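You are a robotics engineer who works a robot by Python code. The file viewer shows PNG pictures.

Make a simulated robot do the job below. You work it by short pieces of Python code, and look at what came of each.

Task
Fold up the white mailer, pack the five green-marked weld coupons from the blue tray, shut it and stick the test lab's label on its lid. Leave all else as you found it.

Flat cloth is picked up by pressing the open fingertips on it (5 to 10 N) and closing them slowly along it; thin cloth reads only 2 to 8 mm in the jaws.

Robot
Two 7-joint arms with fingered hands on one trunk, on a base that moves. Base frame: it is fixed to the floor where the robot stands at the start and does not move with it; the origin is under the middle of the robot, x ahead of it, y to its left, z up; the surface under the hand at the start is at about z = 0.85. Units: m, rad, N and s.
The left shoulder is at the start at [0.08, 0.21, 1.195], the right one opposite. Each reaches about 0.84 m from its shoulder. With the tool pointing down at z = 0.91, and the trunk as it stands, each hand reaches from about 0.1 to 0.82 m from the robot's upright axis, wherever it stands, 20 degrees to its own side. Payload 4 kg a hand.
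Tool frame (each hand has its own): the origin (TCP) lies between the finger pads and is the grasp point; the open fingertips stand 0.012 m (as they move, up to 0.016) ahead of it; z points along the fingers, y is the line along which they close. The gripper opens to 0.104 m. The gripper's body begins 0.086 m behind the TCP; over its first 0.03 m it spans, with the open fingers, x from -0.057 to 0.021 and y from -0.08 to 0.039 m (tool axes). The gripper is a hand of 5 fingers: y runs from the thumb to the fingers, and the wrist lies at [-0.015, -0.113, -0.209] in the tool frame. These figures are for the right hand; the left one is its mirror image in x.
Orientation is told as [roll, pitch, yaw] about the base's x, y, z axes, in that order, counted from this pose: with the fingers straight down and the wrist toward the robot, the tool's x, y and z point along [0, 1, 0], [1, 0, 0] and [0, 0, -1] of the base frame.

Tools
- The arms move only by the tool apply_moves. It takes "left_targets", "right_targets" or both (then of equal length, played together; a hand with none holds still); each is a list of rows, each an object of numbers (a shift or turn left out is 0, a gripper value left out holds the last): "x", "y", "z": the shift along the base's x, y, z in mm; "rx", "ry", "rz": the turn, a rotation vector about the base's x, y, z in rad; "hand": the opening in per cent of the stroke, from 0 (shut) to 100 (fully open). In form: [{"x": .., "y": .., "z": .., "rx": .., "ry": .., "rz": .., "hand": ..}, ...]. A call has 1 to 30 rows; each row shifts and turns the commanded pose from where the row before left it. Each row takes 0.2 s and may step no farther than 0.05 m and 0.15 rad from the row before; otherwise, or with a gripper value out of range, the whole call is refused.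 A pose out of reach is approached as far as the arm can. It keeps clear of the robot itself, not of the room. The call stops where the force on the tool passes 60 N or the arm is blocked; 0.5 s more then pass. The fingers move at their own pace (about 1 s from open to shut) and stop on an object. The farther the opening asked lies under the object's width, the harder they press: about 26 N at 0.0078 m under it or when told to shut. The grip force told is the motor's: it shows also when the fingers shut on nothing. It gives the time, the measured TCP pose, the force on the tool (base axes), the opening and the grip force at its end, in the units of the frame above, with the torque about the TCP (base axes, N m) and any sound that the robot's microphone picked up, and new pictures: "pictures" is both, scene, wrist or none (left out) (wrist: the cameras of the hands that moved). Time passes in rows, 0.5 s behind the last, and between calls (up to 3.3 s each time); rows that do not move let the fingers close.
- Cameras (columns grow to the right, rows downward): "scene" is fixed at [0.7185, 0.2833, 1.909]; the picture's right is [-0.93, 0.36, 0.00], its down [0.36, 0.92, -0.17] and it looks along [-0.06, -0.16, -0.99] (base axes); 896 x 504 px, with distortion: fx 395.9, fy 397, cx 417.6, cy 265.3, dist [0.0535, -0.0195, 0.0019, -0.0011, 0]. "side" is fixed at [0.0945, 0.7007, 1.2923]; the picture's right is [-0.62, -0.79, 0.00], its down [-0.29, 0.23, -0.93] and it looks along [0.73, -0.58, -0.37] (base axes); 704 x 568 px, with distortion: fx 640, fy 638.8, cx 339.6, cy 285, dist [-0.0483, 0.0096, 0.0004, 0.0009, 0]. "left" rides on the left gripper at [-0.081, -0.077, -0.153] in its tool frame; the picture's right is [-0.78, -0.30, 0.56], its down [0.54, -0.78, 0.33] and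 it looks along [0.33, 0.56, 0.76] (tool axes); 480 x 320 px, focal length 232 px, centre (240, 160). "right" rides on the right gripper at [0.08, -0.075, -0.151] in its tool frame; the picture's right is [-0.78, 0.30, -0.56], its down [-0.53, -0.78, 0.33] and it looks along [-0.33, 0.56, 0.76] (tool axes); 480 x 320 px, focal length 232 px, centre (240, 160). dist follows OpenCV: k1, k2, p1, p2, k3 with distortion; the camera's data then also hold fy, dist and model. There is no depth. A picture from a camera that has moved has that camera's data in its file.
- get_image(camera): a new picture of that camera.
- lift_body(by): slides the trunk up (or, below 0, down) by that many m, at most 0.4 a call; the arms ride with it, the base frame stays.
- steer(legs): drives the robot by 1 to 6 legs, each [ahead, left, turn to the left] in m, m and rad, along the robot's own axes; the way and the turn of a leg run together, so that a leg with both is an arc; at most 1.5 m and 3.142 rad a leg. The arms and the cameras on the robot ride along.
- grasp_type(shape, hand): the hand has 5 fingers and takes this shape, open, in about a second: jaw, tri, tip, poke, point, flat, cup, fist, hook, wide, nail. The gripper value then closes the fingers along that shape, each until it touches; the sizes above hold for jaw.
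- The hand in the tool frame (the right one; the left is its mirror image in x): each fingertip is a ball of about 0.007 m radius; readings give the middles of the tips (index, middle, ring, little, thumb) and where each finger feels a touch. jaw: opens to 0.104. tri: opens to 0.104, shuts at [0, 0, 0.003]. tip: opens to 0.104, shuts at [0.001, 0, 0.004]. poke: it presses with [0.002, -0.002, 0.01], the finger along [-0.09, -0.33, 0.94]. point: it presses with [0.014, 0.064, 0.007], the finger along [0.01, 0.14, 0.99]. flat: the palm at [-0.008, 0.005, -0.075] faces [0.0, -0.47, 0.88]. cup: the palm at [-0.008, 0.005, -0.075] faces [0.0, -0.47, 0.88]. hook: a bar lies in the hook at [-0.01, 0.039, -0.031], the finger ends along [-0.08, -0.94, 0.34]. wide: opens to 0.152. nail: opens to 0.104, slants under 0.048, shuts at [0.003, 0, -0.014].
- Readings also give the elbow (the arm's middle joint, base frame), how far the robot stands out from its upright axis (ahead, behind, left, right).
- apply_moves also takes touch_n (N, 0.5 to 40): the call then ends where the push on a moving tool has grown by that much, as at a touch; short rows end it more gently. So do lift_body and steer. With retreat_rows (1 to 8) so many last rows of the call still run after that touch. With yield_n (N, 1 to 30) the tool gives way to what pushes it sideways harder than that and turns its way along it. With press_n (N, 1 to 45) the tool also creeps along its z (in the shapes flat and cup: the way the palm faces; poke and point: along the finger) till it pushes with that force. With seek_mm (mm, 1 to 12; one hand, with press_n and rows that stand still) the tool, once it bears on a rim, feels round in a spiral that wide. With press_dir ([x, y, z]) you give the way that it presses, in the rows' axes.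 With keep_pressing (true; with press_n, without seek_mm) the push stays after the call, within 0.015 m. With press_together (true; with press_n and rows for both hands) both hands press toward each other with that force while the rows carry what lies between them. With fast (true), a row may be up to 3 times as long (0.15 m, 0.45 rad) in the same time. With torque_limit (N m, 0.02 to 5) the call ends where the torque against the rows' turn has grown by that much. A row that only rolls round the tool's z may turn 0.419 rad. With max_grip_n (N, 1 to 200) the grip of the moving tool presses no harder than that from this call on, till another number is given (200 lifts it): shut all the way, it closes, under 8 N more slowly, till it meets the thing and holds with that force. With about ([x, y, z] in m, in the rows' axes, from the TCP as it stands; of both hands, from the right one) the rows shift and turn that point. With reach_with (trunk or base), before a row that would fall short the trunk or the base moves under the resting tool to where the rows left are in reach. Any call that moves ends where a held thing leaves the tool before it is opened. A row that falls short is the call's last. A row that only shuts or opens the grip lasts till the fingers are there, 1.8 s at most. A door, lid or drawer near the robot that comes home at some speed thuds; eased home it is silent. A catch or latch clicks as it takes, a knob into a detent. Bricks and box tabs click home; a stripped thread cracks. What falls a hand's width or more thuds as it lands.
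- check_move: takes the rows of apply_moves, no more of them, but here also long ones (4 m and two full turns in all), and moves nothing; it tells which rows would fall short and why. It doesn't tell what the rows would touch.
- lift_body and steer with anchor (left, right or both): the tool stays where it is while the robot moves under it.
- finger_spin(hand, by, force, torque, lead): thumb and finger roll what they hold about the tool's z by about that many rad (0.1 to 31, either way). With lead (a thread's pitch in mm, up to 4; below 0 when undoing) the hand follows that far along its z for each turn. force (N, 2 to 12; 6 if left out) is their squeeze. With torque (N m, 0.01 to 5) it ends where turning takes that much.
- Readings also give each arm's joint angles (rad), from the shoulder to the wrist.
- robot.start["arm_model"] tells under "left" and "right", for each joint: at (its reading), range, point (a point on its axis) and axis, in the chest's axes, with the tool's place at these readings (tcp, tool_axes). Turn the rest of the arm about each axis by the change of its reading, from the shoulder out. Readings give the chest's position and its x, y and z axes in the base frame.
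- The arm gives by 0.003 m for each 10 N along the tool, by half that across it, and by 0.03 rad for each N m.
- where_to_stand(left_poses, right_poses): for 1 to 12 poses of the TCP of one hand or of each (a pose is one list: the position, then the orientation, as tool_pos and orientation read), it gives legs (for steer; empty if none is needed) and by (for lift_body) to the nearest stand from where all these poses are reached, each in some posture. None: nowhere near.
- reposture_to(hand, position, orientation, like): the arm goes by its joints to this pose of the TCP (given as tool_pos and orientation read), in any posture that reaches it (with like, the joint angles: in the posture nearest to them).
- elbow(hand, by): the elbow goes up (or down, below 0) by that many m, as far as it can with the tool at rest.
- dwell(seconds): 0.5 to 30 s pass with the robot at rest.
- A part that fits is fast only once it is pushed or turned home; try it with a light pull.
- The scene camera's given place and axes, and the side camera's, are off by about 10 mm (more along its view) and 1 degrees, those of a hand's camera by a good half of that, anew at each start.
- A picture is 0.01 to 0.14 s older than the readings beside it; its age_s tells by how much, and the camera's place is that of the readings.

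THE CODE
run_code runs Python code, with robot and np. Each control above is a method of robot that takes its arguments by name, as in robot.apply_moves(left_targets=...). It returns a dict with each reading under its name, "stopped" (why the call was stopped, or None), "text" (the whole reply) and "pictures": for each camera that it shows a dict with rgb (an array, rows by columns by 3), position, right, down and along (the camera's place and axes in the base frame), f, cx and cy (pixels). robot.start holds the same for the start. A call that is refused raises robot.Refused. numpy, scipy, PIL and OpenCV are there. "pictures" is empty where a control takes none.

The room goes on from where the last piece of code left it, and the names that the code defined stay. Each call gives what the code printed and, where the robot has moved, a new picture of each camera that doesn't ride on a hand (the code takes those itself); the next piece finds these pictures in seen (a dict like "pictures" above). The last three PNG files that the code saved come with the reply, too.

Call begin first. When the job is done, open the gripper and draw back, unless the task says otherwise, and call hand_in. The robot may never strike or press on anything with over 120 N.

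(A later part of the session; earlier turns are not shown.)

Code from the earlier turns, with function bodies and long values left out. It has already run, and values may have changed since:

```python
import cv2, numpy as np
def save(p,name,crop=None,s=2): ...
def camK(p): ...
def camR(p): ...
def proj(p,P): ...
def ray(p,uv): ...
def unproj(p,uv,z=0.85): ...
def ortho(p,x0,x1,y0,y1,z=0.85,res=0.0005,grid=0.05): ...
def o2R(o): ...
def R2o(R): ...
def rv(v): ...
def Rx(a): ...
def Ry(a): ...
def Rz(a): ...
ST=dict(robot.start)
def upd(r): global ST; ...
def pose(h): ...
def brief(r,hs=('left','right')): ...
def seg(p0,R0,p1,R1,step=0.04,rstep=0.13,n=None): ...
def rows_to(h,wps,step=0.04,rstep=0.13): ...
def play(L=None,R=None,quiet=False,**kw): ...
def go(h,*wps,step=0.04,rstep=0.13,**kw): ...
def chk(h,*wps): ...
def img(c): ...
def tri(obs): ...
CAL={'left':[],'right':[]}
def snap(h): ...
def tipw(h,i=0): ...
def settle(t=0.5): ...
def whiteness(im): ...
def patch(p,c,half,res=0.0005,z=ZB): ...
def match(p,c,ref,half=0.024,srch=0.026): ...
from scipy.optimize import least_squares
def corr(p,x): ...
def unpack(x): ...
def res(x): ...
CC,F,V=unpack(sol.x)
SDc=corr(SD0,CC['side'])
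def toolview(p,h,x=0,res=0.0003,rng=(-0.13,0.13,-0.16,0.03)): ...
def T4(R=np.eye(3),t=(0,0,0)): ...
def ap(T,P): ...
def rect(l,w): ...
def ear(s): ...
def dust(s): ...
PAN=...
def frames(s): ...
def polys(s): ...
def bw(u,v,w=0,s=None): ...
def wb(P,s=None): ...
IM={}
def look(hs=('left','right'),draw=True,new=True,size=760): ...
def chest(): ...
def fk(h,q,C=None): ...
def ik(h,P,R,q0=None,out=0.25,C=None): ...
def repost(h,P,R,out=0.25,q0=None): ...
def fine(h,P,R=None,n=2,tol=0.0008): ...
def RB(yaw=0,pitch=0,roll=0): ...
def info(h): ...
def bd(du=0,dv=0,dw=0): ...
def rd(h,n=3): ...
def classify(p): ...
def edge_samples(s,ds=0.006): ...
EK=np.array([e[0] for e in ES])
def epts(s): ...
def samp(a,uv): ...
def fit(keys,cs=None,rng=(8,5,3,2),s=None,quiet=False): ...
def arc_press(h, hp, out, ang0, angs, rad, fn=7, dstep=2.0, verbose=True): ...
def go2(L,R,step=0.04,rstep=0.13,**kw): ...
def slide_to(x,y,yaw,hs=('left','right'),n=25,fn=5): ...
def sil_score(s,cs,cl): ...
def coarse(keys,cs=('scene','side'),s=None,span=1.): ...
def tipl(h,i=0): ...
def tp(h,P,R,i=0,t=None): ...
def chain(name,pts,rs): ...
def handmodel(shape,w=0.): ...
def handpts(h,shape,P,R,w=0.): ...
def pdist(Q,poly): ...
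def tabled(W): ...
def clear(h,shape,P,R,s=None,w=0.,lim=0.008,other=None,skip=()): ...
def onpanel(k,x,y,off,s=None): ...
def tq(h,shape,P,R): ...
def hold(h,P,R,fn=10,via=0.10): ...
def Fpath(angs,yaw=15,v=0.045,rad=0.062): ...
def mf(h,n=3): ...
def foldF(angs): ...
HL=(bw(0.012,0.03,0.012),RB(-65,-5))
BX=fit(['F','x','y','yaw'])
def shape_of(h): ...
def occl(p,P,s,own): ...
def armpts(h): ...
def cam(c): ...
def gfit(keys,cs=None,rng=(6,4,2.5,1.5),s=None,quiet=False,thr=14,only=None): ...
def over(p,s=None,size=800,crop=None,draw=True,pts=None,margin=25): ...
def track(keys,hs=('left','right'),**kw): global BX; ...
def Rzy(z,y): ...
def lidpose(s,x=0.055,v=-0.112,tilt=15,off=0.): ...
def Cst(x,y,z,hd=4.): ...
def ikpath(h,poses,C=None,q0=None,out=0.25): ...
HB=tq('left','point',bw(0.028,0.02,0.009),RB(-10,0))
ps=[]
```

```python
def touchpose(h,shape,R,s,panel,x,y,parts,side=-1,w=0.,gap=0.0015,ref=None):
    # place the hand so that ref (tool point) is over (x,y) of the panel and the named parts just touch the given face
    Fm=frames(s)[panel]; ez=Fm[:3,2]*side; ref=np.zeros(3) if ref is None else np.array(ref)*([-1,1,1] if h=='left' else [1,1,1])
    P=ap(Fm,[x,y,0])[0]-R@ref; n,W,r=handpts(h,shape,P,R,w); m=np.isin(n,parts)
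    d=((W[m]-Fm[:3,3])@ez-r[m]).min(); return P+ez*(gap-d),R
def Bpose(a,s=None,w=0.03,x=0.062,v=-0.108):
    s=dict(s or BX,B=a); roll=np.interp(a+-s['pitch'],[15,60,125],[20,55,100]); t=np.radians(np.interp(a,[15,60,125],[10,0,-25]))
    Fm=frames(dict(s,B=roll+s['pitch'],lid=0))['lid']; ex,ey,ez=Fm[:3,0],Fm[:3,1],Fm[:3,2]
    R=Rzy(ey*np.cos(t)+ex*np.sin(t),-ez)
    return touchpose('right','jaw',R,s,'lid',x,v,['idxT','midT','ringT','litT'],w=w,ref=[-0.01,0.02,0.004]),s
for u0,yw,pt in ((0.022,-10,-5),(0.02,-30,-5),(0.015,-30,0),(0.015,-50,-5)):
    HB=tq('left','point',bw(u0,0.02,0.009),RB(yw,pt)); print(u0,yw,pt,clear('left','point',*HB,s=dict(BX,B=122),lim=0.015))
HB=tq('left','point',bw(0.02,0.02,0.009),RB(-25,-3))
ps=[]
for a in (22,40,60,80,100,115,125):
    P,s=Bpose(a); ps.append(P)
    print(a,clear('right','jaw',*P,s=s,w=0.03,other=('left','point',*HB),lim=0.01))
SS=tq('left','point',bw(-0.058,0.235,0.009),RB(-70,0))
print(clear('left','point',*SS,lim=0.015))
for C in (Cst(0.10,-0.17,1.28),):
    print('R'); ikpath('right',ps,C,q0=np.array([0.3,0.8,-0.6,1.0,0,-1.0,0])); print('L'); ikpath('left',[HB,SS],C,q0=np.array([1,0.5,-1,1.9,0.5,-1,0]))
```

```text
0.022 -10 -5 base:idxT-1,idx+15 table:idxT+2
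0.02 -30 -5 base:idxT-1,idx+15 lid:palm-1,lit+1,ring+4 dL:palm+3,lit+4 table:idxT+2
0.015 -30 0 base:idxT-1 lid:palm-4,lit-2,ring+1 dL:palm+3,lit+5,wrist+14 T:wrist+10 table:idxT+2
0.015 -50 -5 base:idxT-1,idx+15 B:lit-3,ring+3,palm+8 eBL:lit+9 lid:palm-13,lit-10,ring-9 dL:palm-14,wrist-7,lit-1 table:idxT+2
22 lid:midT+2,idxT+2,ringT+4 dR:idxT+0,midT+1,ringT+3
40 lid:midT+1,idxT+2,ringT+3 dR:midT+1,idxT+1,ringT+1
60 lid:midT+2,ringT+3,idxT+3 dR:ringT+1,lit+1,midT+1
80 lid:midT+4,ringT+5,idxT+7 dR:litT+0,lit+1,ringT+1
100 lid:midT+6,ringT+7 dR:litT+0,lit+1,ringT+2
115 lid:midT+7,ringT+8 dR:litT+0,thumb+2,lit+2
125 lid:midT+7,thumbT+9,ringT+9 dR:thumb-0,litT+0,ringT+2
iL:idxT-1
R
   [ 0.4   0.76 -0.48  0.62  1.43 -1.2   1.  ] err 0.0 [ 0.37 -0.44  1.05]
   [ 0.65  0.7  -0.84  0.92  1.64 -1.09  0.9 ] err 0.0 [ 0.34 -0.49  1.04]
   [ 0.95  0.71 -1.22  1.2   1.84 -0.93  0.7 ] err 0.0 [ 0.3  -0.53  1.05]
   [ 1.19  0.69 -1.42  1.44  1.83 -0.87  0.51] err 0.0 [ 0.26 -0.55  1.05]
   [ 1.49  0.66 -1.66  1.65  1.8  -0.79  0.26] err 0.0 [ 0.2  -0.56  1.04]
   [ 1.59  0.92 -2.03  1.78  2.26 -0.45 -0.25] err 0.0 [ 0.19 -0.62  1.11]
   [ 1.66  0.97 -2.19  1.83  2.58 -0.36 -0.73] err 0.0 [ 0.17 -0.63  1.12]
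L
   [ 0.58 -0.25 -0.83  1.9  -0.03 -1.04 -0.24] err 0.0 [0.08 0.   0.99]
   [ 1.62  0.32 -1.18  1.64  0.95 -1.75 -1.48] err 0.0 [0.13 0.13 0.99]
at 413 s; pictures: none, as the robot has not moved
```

```python
play(L=[{'z':15}]*2+[{'z':30}]*4,R=[bd(-15,-5,0)]*2+[bd(0,-10,25)]*4,quiet=True)
go('right',(bw(-0.15,-0.25,0.17),RB(40,-25)),quiet=True)
go('left',(bw(-0.12,0.25,0.17),RB(-55,-5)),quiet=True)
upd(robot.grasp_type(shape='point',hand='left')); upd(robot.grasp_type(shape='jaw',hand='right')); play(R=[{'hand':45}]*2,quiet=True)
upd(robot.lift_body(by=0.015))
r=upd(robot.steer(legs=[[0.13,0.0,0.0]])); brief(r); print(r['robot x, y, heading'],r['left_elbow'],r['right_elbow'],r['left_joint angles'],r['right_joint angles'])
SS=tq('left','point',bw(-0.058,0.235,0.022),RB(-65,0))
print(chk('left',(SS[0]+[0,0,0.08],SS[1]),SS)[:300])
P,s=Bpose(22); 
print(chk('right',(P[0]+bw(0,-0.10,0.08)-bw(0,0,0),P[1]),(P[0]+bw(0,-0.09,0.0)-bw(0,0,0),P[1]),*ps)[:400])
```

```text
t=427.3 stop=None
 l p=[0.512, 0.1029, 1.0383] o=[0.1, -5.0, -49.9] F=[0.2, -0.5, 0.0] w=0.0 g=0.0
 r p=[0.519, -0.3975, 1.0353] o=[-0.1, -24.8, 45.0] F=[-1.1, -0.4, 0.2] w=0.0465 g=0.1
[0.0921, -0.1728, 0.067] [0.2094, 0.2166, 1.0404] [0.1049, -0.5997, 1.0992] [1.141, 0.682, -0.86, 1.861, 1.216, -1.703, -0.679] [-1.237, -0.911, 1.515, 2.03, 1.656, -0.956, -0.803]
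every row is in reach
left fingertips at the last pose, as now bent (base frame): [[0.444, 0.083, 0.872], [0.43, 0.156, 0.929], [0.442, 0.165, 0.934], [0.452, 0.172, 0.939], [0.425, 0.109, 0.899]]
right hand would fall short: row 1, 2, 3, 4, 5, 6 (row 1: joint 1, 2 at its end (1 is at the shoulder); short by 0.124 m and 1.239 rad; another posture of the arm reaches the last pose; with reach_with the robot looks for a place from which the rows are in reach)
right fingertips at the last pose, as now bent (base frame): [[0.542, -0.247, 0.995], [0.546, -0.253, 0.98], [0.549, -0.264, 0.967], [0.
at 427 s; pictures: scene, side
```

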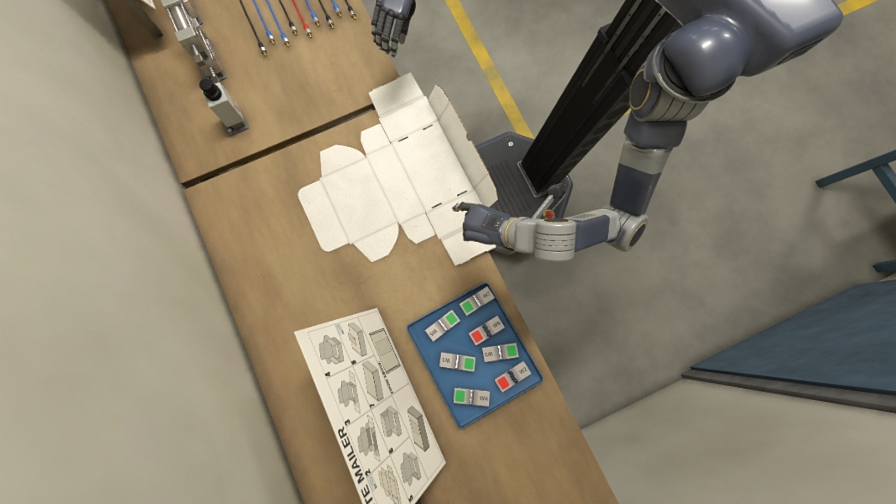

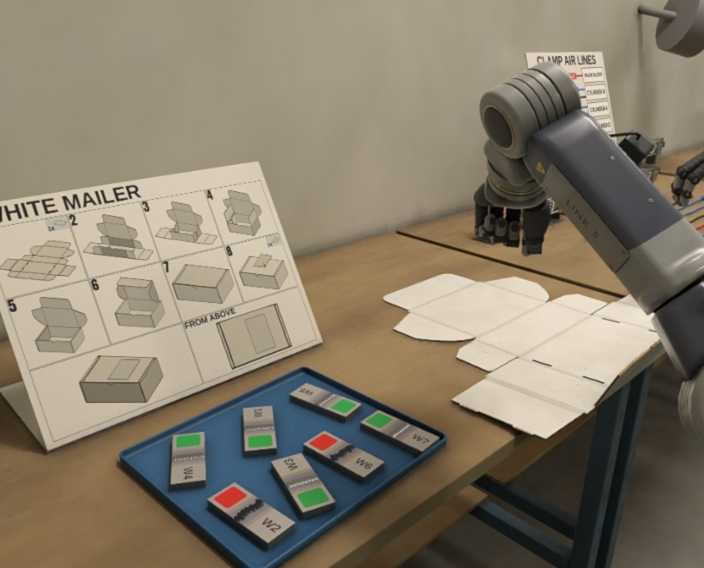

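```python
print(tri([(SDc,np.array([695,25.])),(corr(CAL['right'][3],CC['right']),np.array([468,83.]))]))
go('right',(pose('right')[0]+[0.03,0,0.10],),quiet=True)
P,s=Bpose(22); A0=(P[0]+bw(-0.03,-0.12,0.20)-bw(0,0,0),P[1])
repost('right',*A0,q0=np.array([0.4,0.76,-0.48,0.62,1.43,-1.2,1.]))
print(chk('right',(P[0]+bw(0,-0.09,0.0)-bw(0,0,0),P[1]),*ps)[:400])
settle(); track(['F','x','y','yaw','B','lid','pitch','z','L','R'])
```

```text
(array([ 1.17629388, -1.72911024,  1.34474503]), [[0.5, 0.9], [0.4, -0.7]])
ik [ 0.82  1.03 -0.77  0.99  1.67 -1.49  1.39] 0.01 [ 0.362 -0.556  1.115]
Traceback (most recent call last):
  File "code40", line 5, in <module>
    repost('right',*A0,q0=np.array([0.4,0.76,-0.48,0.62,1.43,-1.2,1.]))
    ~~~~~~^^^^^^^^^^^^^^^^^^^^^^^^^^^^^^^^^^^^^^^^^^^^^^^^^^^^^^^^^^^^^
  File "code18", line 4, in repost
    r=upd(robot.reposture_to(hand=h,position=[float(v) for v in P],orientation=[float(v) for v in R2o(R)],like=[float(v) for v in q])); brief(r,[h]); print(r[h+'_joint angles'],r[h+'_elbow']); return r
          ~~~~~~~~~~~~~~~~~~^^^^^^^^^^^^^^^^^^^^^^^^^^^^^^^^^^^^^^^^^^^^^^^^^^^^^^^^^^^^^^^^^^^^^^^^^^^^^^^^^^^^^^^^^^^^^^^^^^^^^^^^^
Refused: it found no way there; nothing moved
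at 428 s; pictures: scene, side
```

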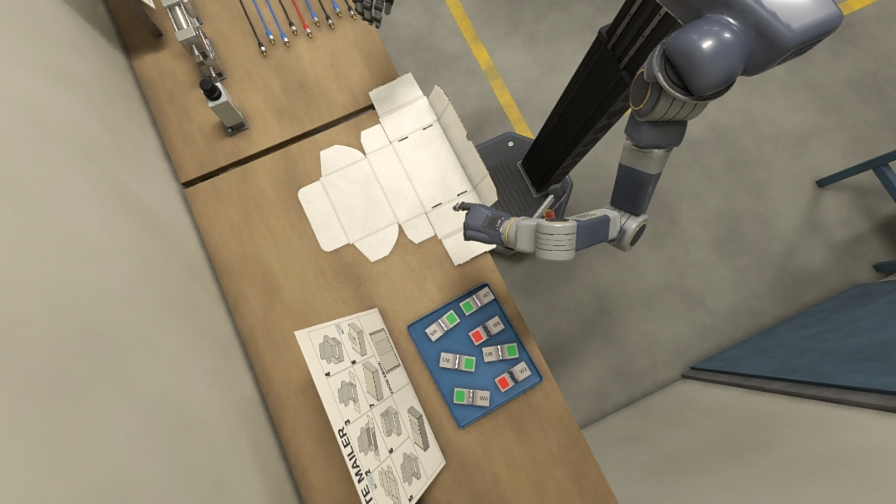

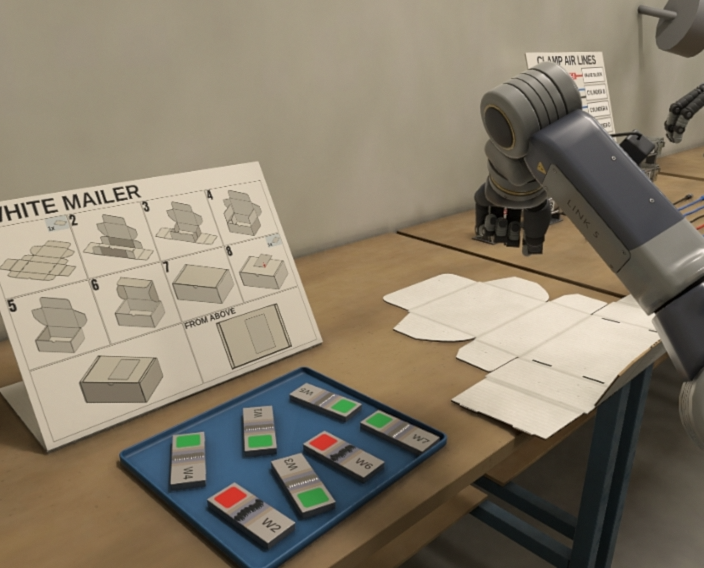

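```python
print(ST['right_joint angles'],pose('right')[0])
for P_,R_ in [(pose('right')[0],pose('right')[1]),([0.6,-0.42,1.1],RB(20,-20)),([0.55,-0.45,1.05],RB(0,-20)),([0.65,-0.42,1.05],RB(30,-30))]:
    try:
        repost('right',P_,R_); break
    except robot.Refused as e: print(e)
```

```text
[-1.576, -0.976, 2.011, 2.005, 1.642, -1.201, -0.487] [ 0.55   -0.3991  1.1381]
ik [ 1.37  0.77 -0.85  2.    1.48 -1.45 -0.49] 0.0 [ 0.228 -0.571  1.056]
it found no way there; nothing moved
ik [ 1.26  0.69 -0.88  2.    1.   -1.37 -0.23] 0.02 [ 0.241 -0.548  1.04 ]
it found no way there; nothing moved
ik [ 1.48  0.2  -0.96  2.24  0.55 -1.39 -0.28] 0.02 [ 0.18  -0.425  0.984]
t=434.4 stop=None
 r p=[0.5511, -0.4479, 1.0485] o=[-0.1, -20.0, 5.0] F=[0.6, 0.5, -0.4] w=0.0465 g=0.0
[1.442, 0.173, -0.909, 2.253, 0.545, -1.408, -0.3] [0.1799, -0.4161, 0.9845]
at 434 s; pictures: scene, side
```

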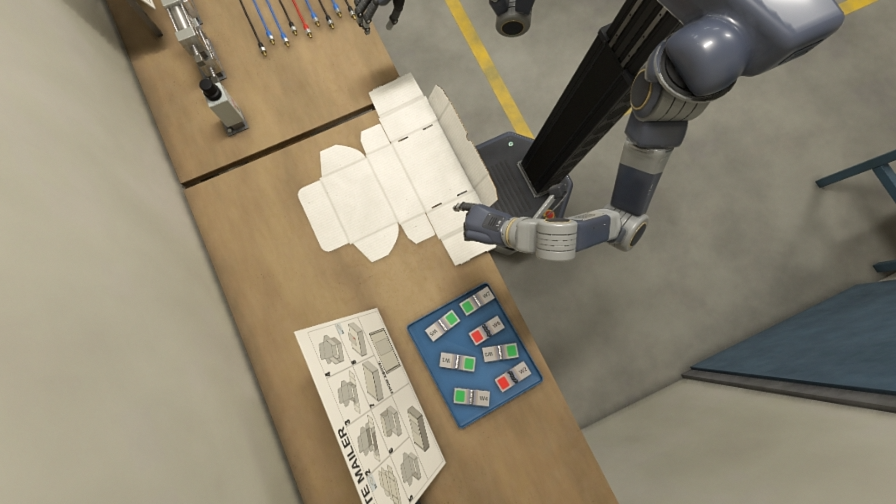

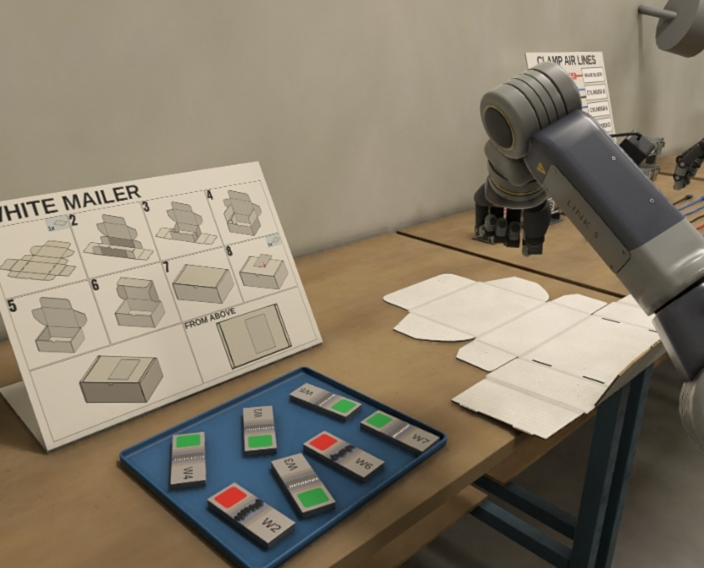

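```python
A0=(P[0]+bw(-0.02,-0.12,0.08)-bw(0,0,0),P[1])
print(chk('right',A0,(P[0]+bw(0,-0.09,0.0)-bw(0,0,0),P[1]),*ps)[:400])
go('right',A0); print(ST['right_joint angles'],ST['right_elbow'])
settle(); track(['F','x','y','yaw','B','lid','pitch','z','L','R'])
```

```text
every row is in reach
right fingertips at the last pose, as now bent (base frame): [[0.54, -0.248, 0.995], [0.545, -0.255, 0.98], [0.548, -0.265, 0.967], [0.553, -0.282, 0.958], [0.482, -0.256, 0.98]]
t=438.3 stop=None
 r p=[0.7312, -0.3646, 0.9986] o=[98.9, 64.9, 5.3] F=[0.2, -0.7, -0.2] w=0.0465 g=0.2
  > right joints allow a turn about the tool's z of: [0.524, -1.571]
[0.635, 0.853, -0.421, 0.74, 1.37, -1.51, 1.073] [0.3658, -0.4973, 1.0684]
{'F': 64.6, 'x': 0.5213, 'y': -0.1443, 'yaw': 4.9, 'B': 1.0, 'lid': 1.1, 'pitch': 2.0, 'z': 0.8562, 'L': 0.0, 'R': 2.2} n [850, 386, 497, 356] med 0.38
at 439 s; pictures: scene, side, a.png, b.png
```

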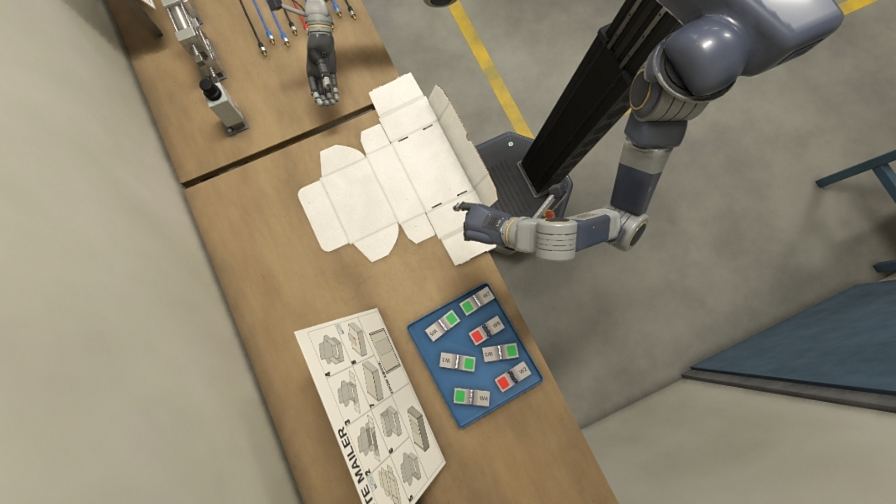

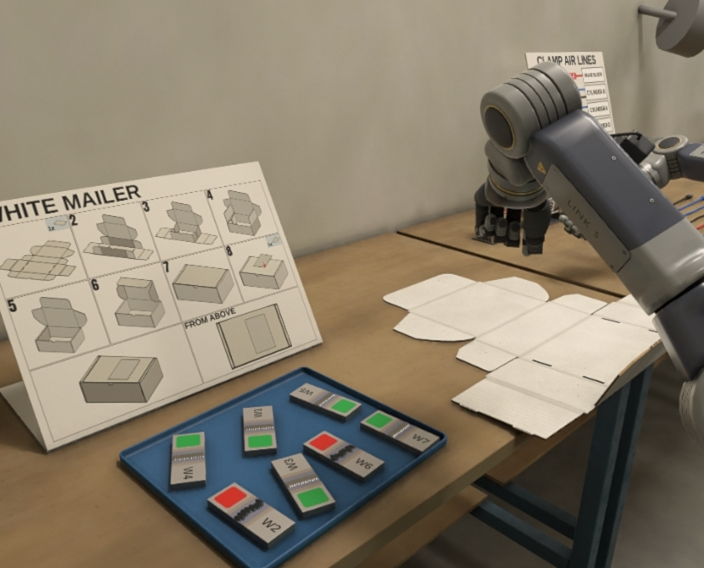

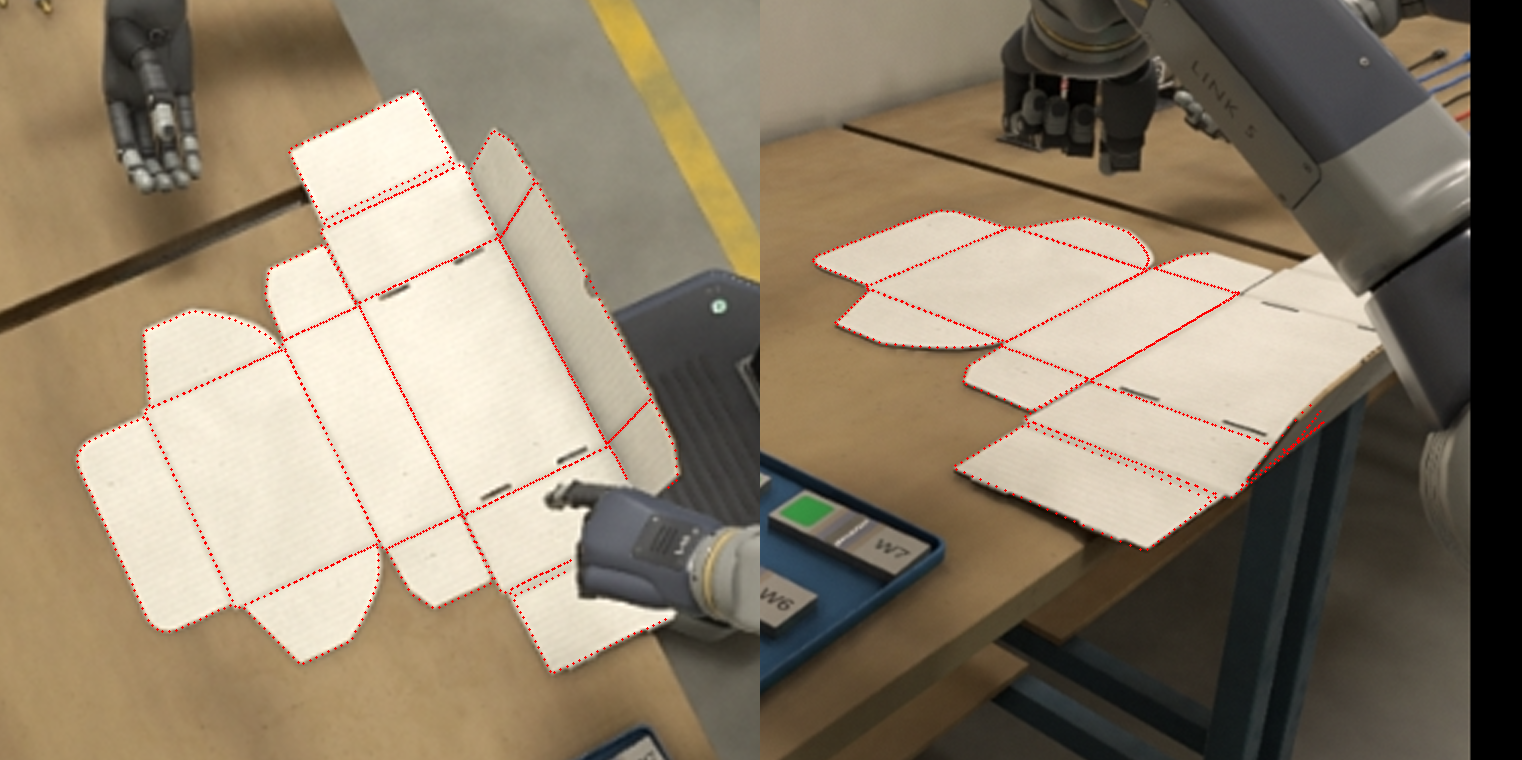

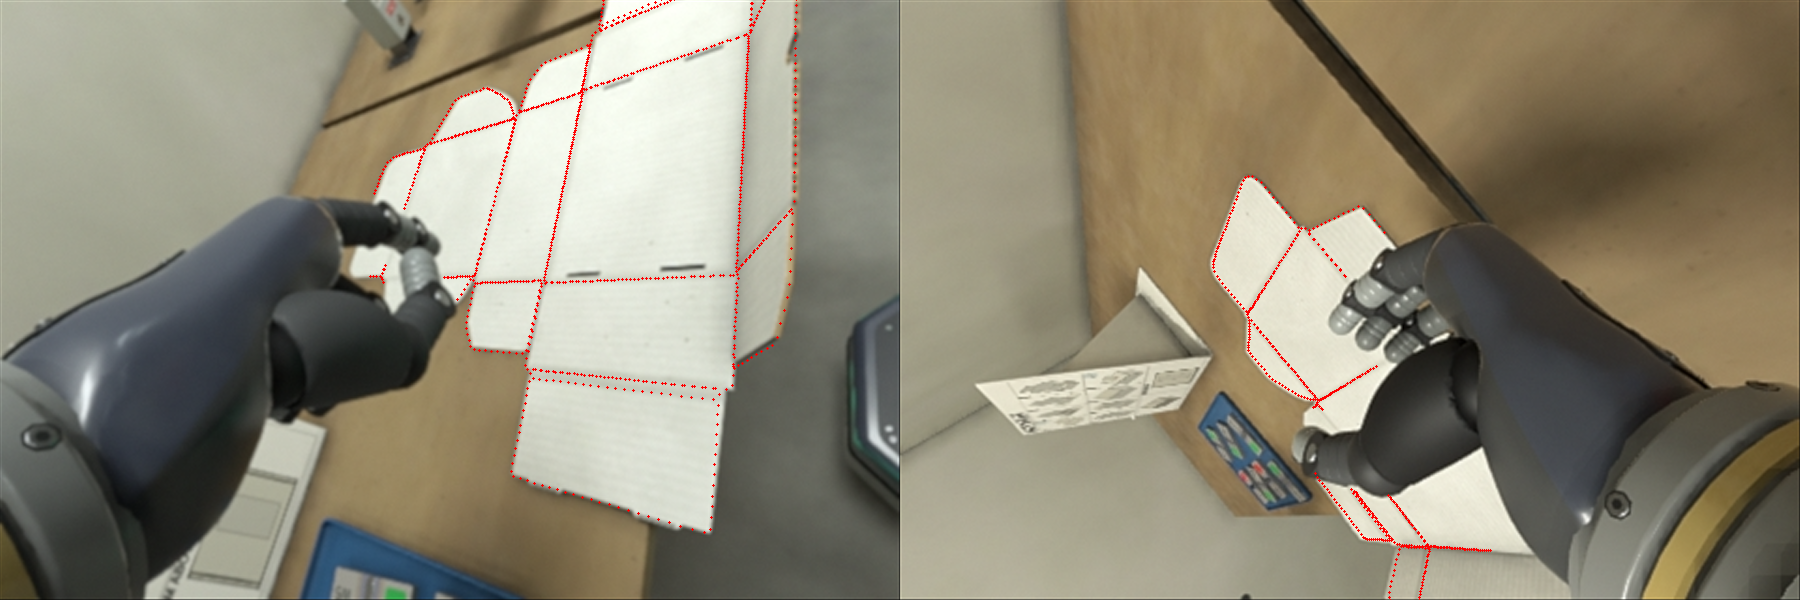

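```python
BX.update(L=0.,R=0.)
SS=tq('left','point',bw(-0.055,0.235,0.024),RB(-65,0))
go('left',(SS[0]+[0,0,0.06],SS[1]),SS,quiet=True); fine('left',*SS); info('left')
for i in range(7):
    play(L=[{'z':-1.}]*3,quiet=True); f,t=mf('left'); print(np.round(wb(tipw('left'))*1000,1),np.round(f,1))
track(['F','x','y','yaw','B','lid','pitch','z'],pitch=-12.,z=0.858,B=3.)
```

```text
left tcp(box) [-0.0694  0.3002  0.025 ] tips [[-0.0558, 0.2367, 0.0248], [-0.0626, 0.3103, 0.082], [-0.073, 0.2642, 0.053]] F [1.2, -0.4, 0.1]
[-56.3 235.2  21.7] [-0.   0.3  0. ]
[-56.2 236.2  17.4] [-0.1  0.   0.1]
[-56.7 237.8  16.8] [ 0.1 -0.1  0.2]
[-55.5 237.4  12.5] [-0.2 -0.  -0. ]
[-57.8 235.7  10.8] [0.3 0.1 0.3]
[-56.9 237.    8.9] [-0.1  0.5  3. ]
[-57.8 235.4   7.8] [-0.4  0.8  5.8]
{'F': 59.8, 'x': 0.5226, 'y': -0.1442, 'yaw': 4.8, 'B': 14.6, 'lid': 4.8, 'pitch': -2.2, 'z': 0.8536} n [706, 119, 129, 231] med 0.41
at 455 s; pictures: scene, side, a.png, b.png
```

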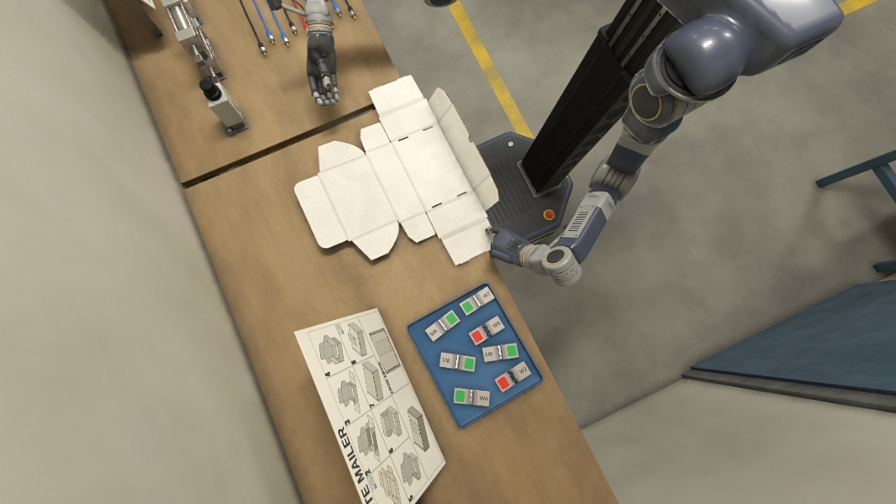

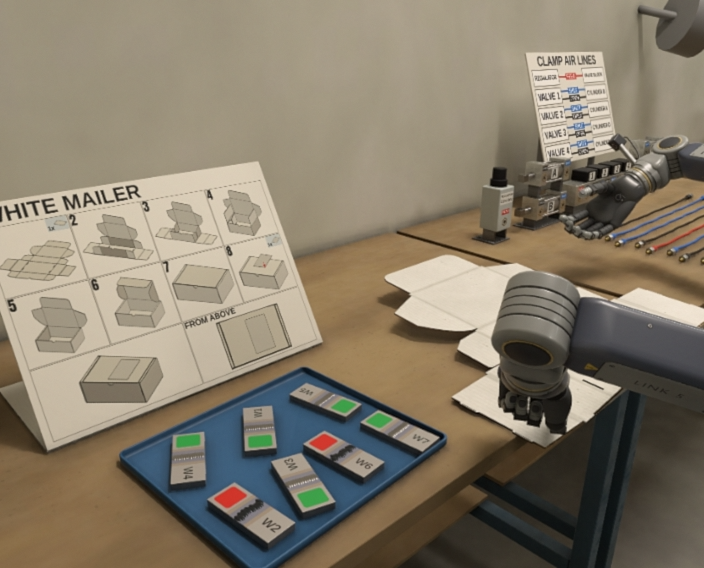

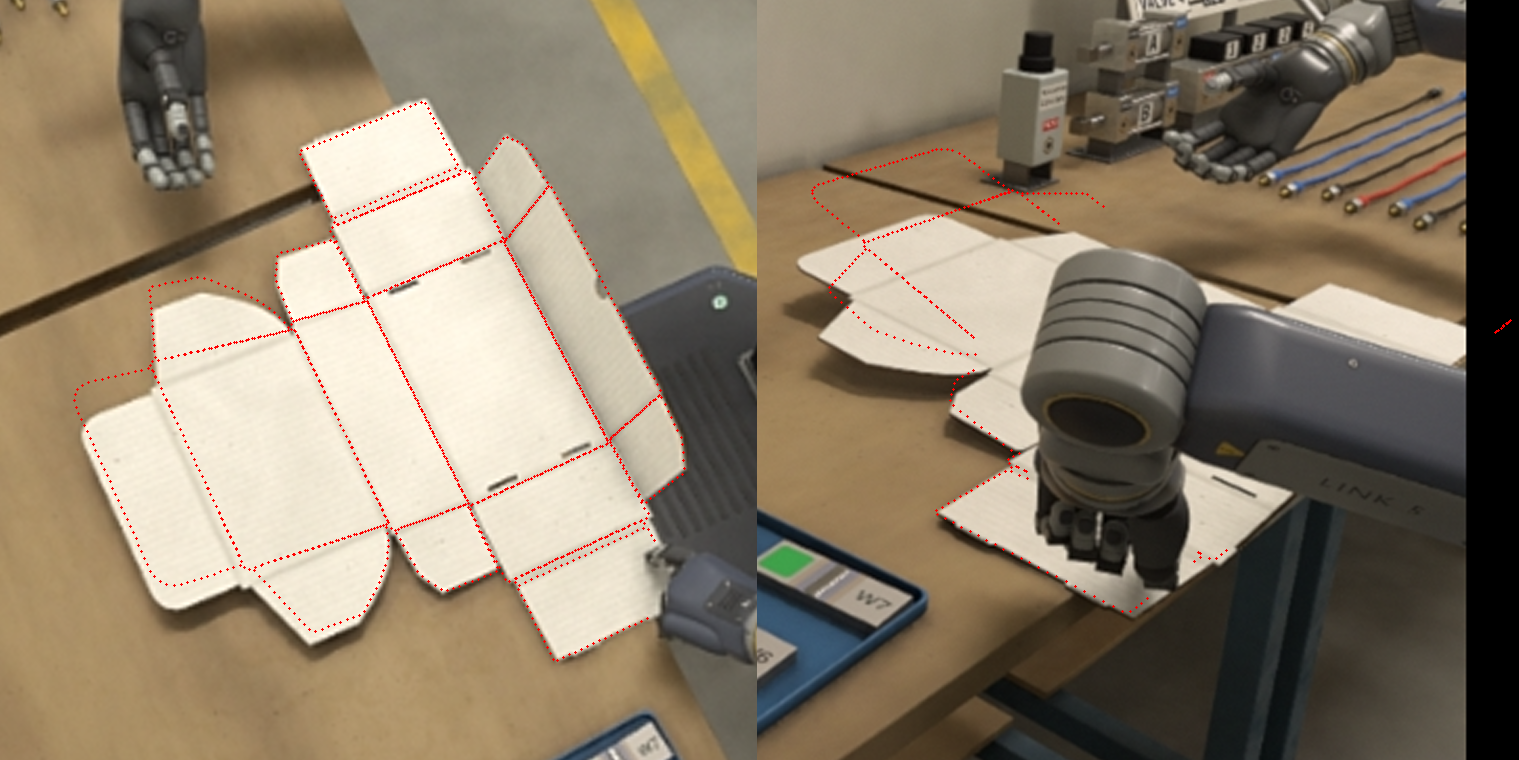

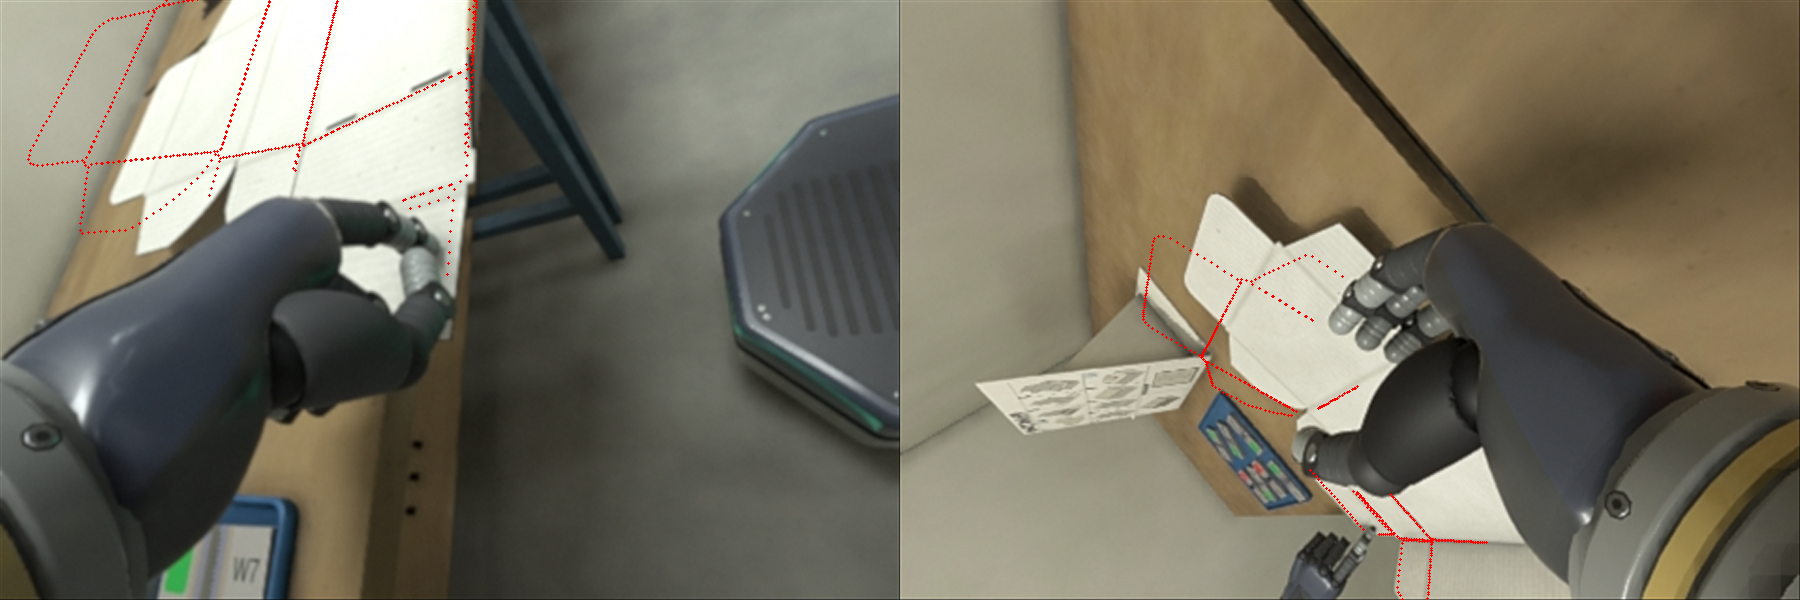

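```python
BX.update(B=3.,lid=0.5,F=63.,pitch=-3.); BX=gfit(['x','y','yaw','pitch','z'])
for i in range(4):
    play(L=[{'z':-0.7}]*3,quiet=True); f,t=mf('left'); print(np.round(wb(tipw('left'))*1000,1),np.round(f,1))
    for c in IM: IM[c]=cam(c)
    best=None
    for dp in (0,-2,-4):
        s=dict(BX); s['pitch']+=dp; s['z']-=np.radians(dp)*0.03
        cl={c:np.subtract(*classify(IM[c])) for c in ('scene','side','right')}; sc=sil_score(s,['scene','side','right'],cl)
        if best is None or sc>best[0]: best=(sc,s)
    BX=gfit(['x','y','yaw','pitch','z'],s=best[1])
    if BX['pitch']<-12.5: break
look(new=False)
```

```text
{'x': 0.5213, 'y': -0.1442, 'yaw': 4.9, 'pitch': -3.4, 'z': 0.8535} n [878, 182, 242, 285] med 0.47
[-58.1 235.3   6.1] [0.1 0.2 6.5]
{'x': 0.5199, 'y': -0.1444, 'yaw': 5.0, 'pitch': -10.8, 'z': 0.8572} n [859, 191, 228, 354] med 0.42
[-56.1 237.3   2. ] [-0.1  1.1  5.4]
{'x': 0.5169, 'y': -0.1474, 'yaw': 4.9, 'pitch': -21.5, 'z': 0.8608} n [880, 65, 152, 213] med 0.5
at 458 s; pictures: scene, side, a.png, b.png
```

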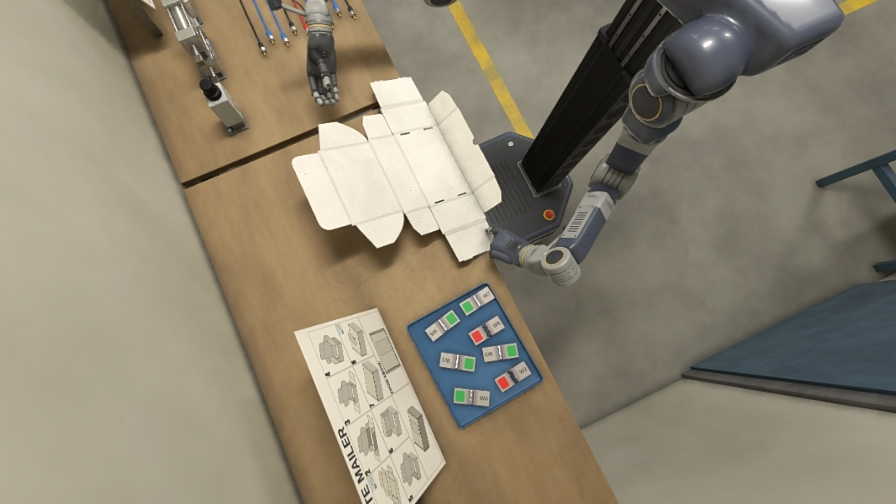

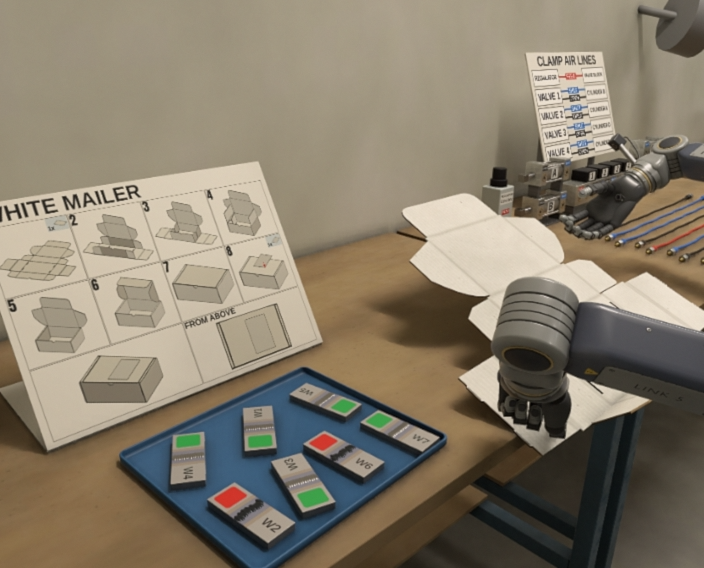

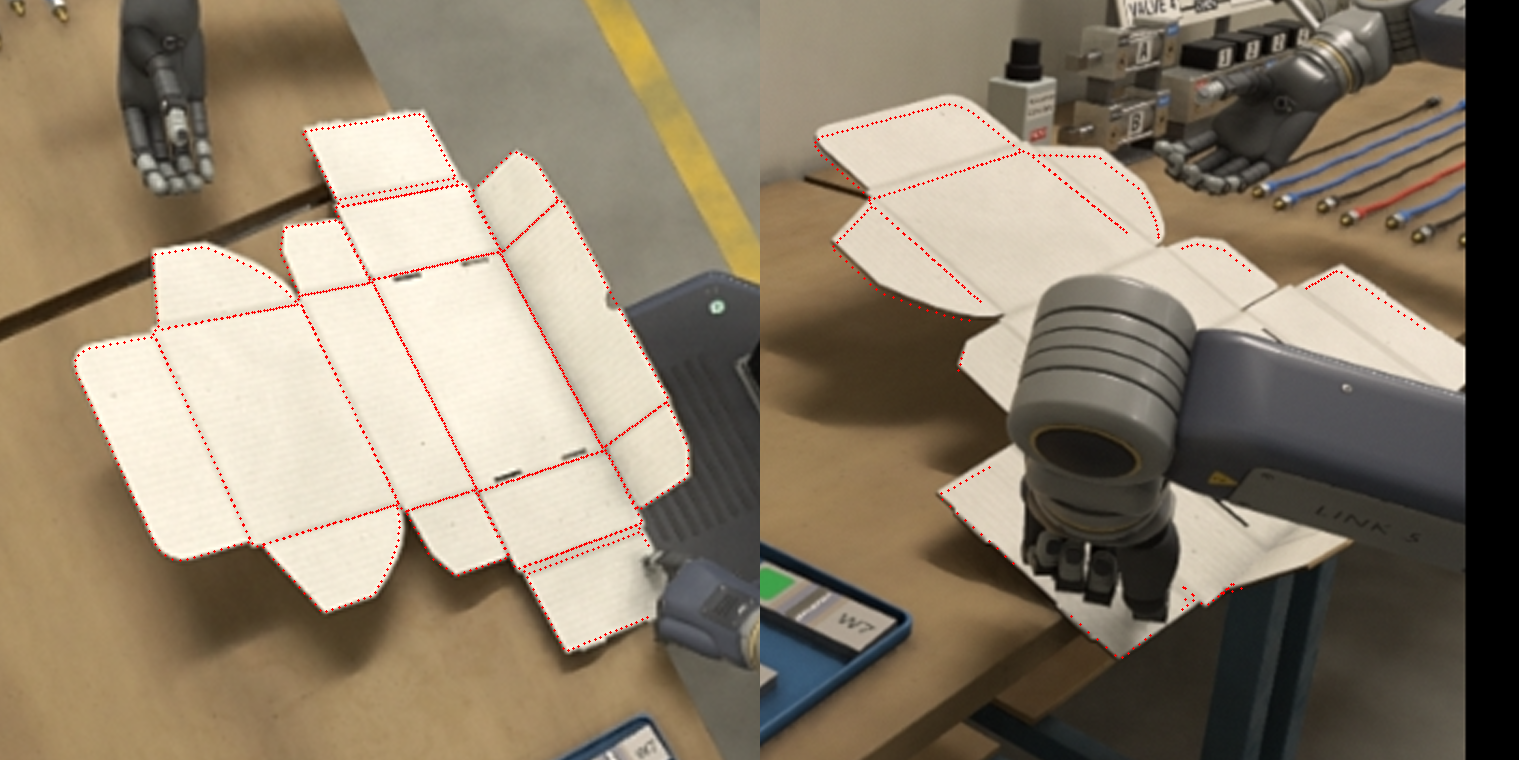

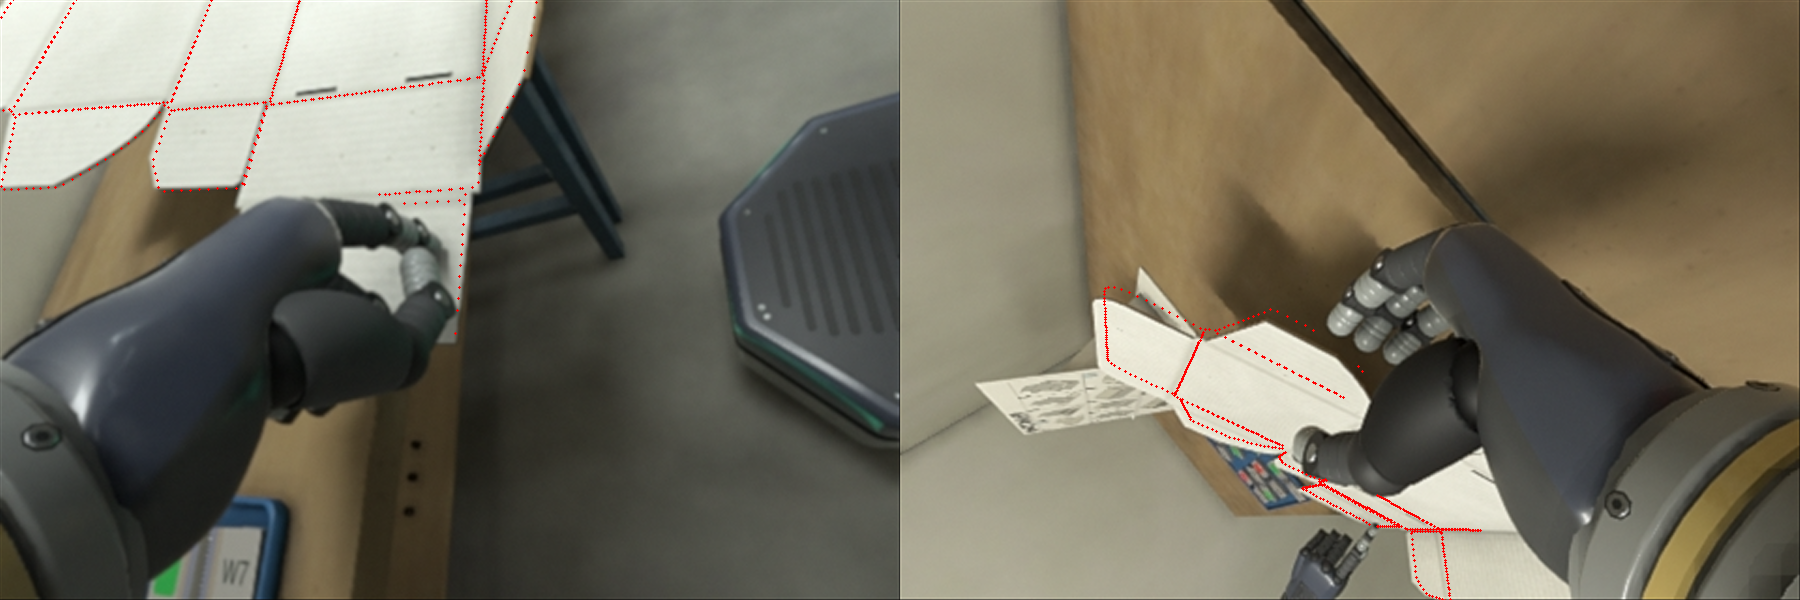

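```python
for c in IM: IM[c]=cam(c)
BX=gfit(['x','y','yaw','pitch','z','roll'],s=dict(BX,roll=-2.))
Fm=frames(BX)['lid']; ex,ey,ez=Fm[:3,0],Fm[:3,1],Fm[:3,2]
Rj=Rzy(ey*np.cos(np.radians(10))+ex*np.sin(np.radians(10)),-ez); Pj=ap(Fm,[0.07,-0.11,0])[0]
print(np.round(Pj,3),clear('right','jaw',Pj,Rj,w=0.046,lim=0.015))
go('right',(Pj-ey*0.10,Rj),step=0.02,quiet=True)
for c in IM: IM[c]=cam(c)
BX=gfit(['x','y','yaw','pitch','z','roll'])
Fm=frames(BX)['lid']; Pj=ap(Fm,[0.07,-0.11,0])[0]
go('right',(Pj-ey*0.09,Rj),(Pj,Rj),step=0.015)
play(R=[{'hand':25}]*2,quiet=True)
track(['x','y','yaw','pitch','z','roll'])
```

```text
{'x': 0.5164, 'y': -0.1452, 'yaw': 5.0, 'pitch': -22.6, 'z': 0.8647, 'roll': -0.6} n [908, 242, 190, 340] med 0.48
[ 0.73  -0.237  0.96 ] dR:palm+11
{'x': 0.516, 'y': -0.1444, 'yaw': 5.1, 'pitch': -22.0, 'z': 0.8651, 'roll': -0.5} n [895, 236, 156, 352] med 0.47
t=462.3 stop=None
 r p=[0.728, -0.2374, 0.9606] o=[98.0, 63.9, 3.0] F=[0.2, 0.2, -0.9] w=0.0465 g=0.1
  > left_touch: [[-0.0096, 0.069, 0.0051], -, -, -, -]
  > right joints allow a turn about the tool's z of: [0.698, -1.571]
{'x': 0.5166, 'y': -0.1445, 'yaw': 5.0, 'pitch': -20.3, 'z': 0.8635, 'roll': -0.5} n [897, 237, 198, 296] med 0.44
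at 464 s; pictures: scene, side, a.png, b.png
```

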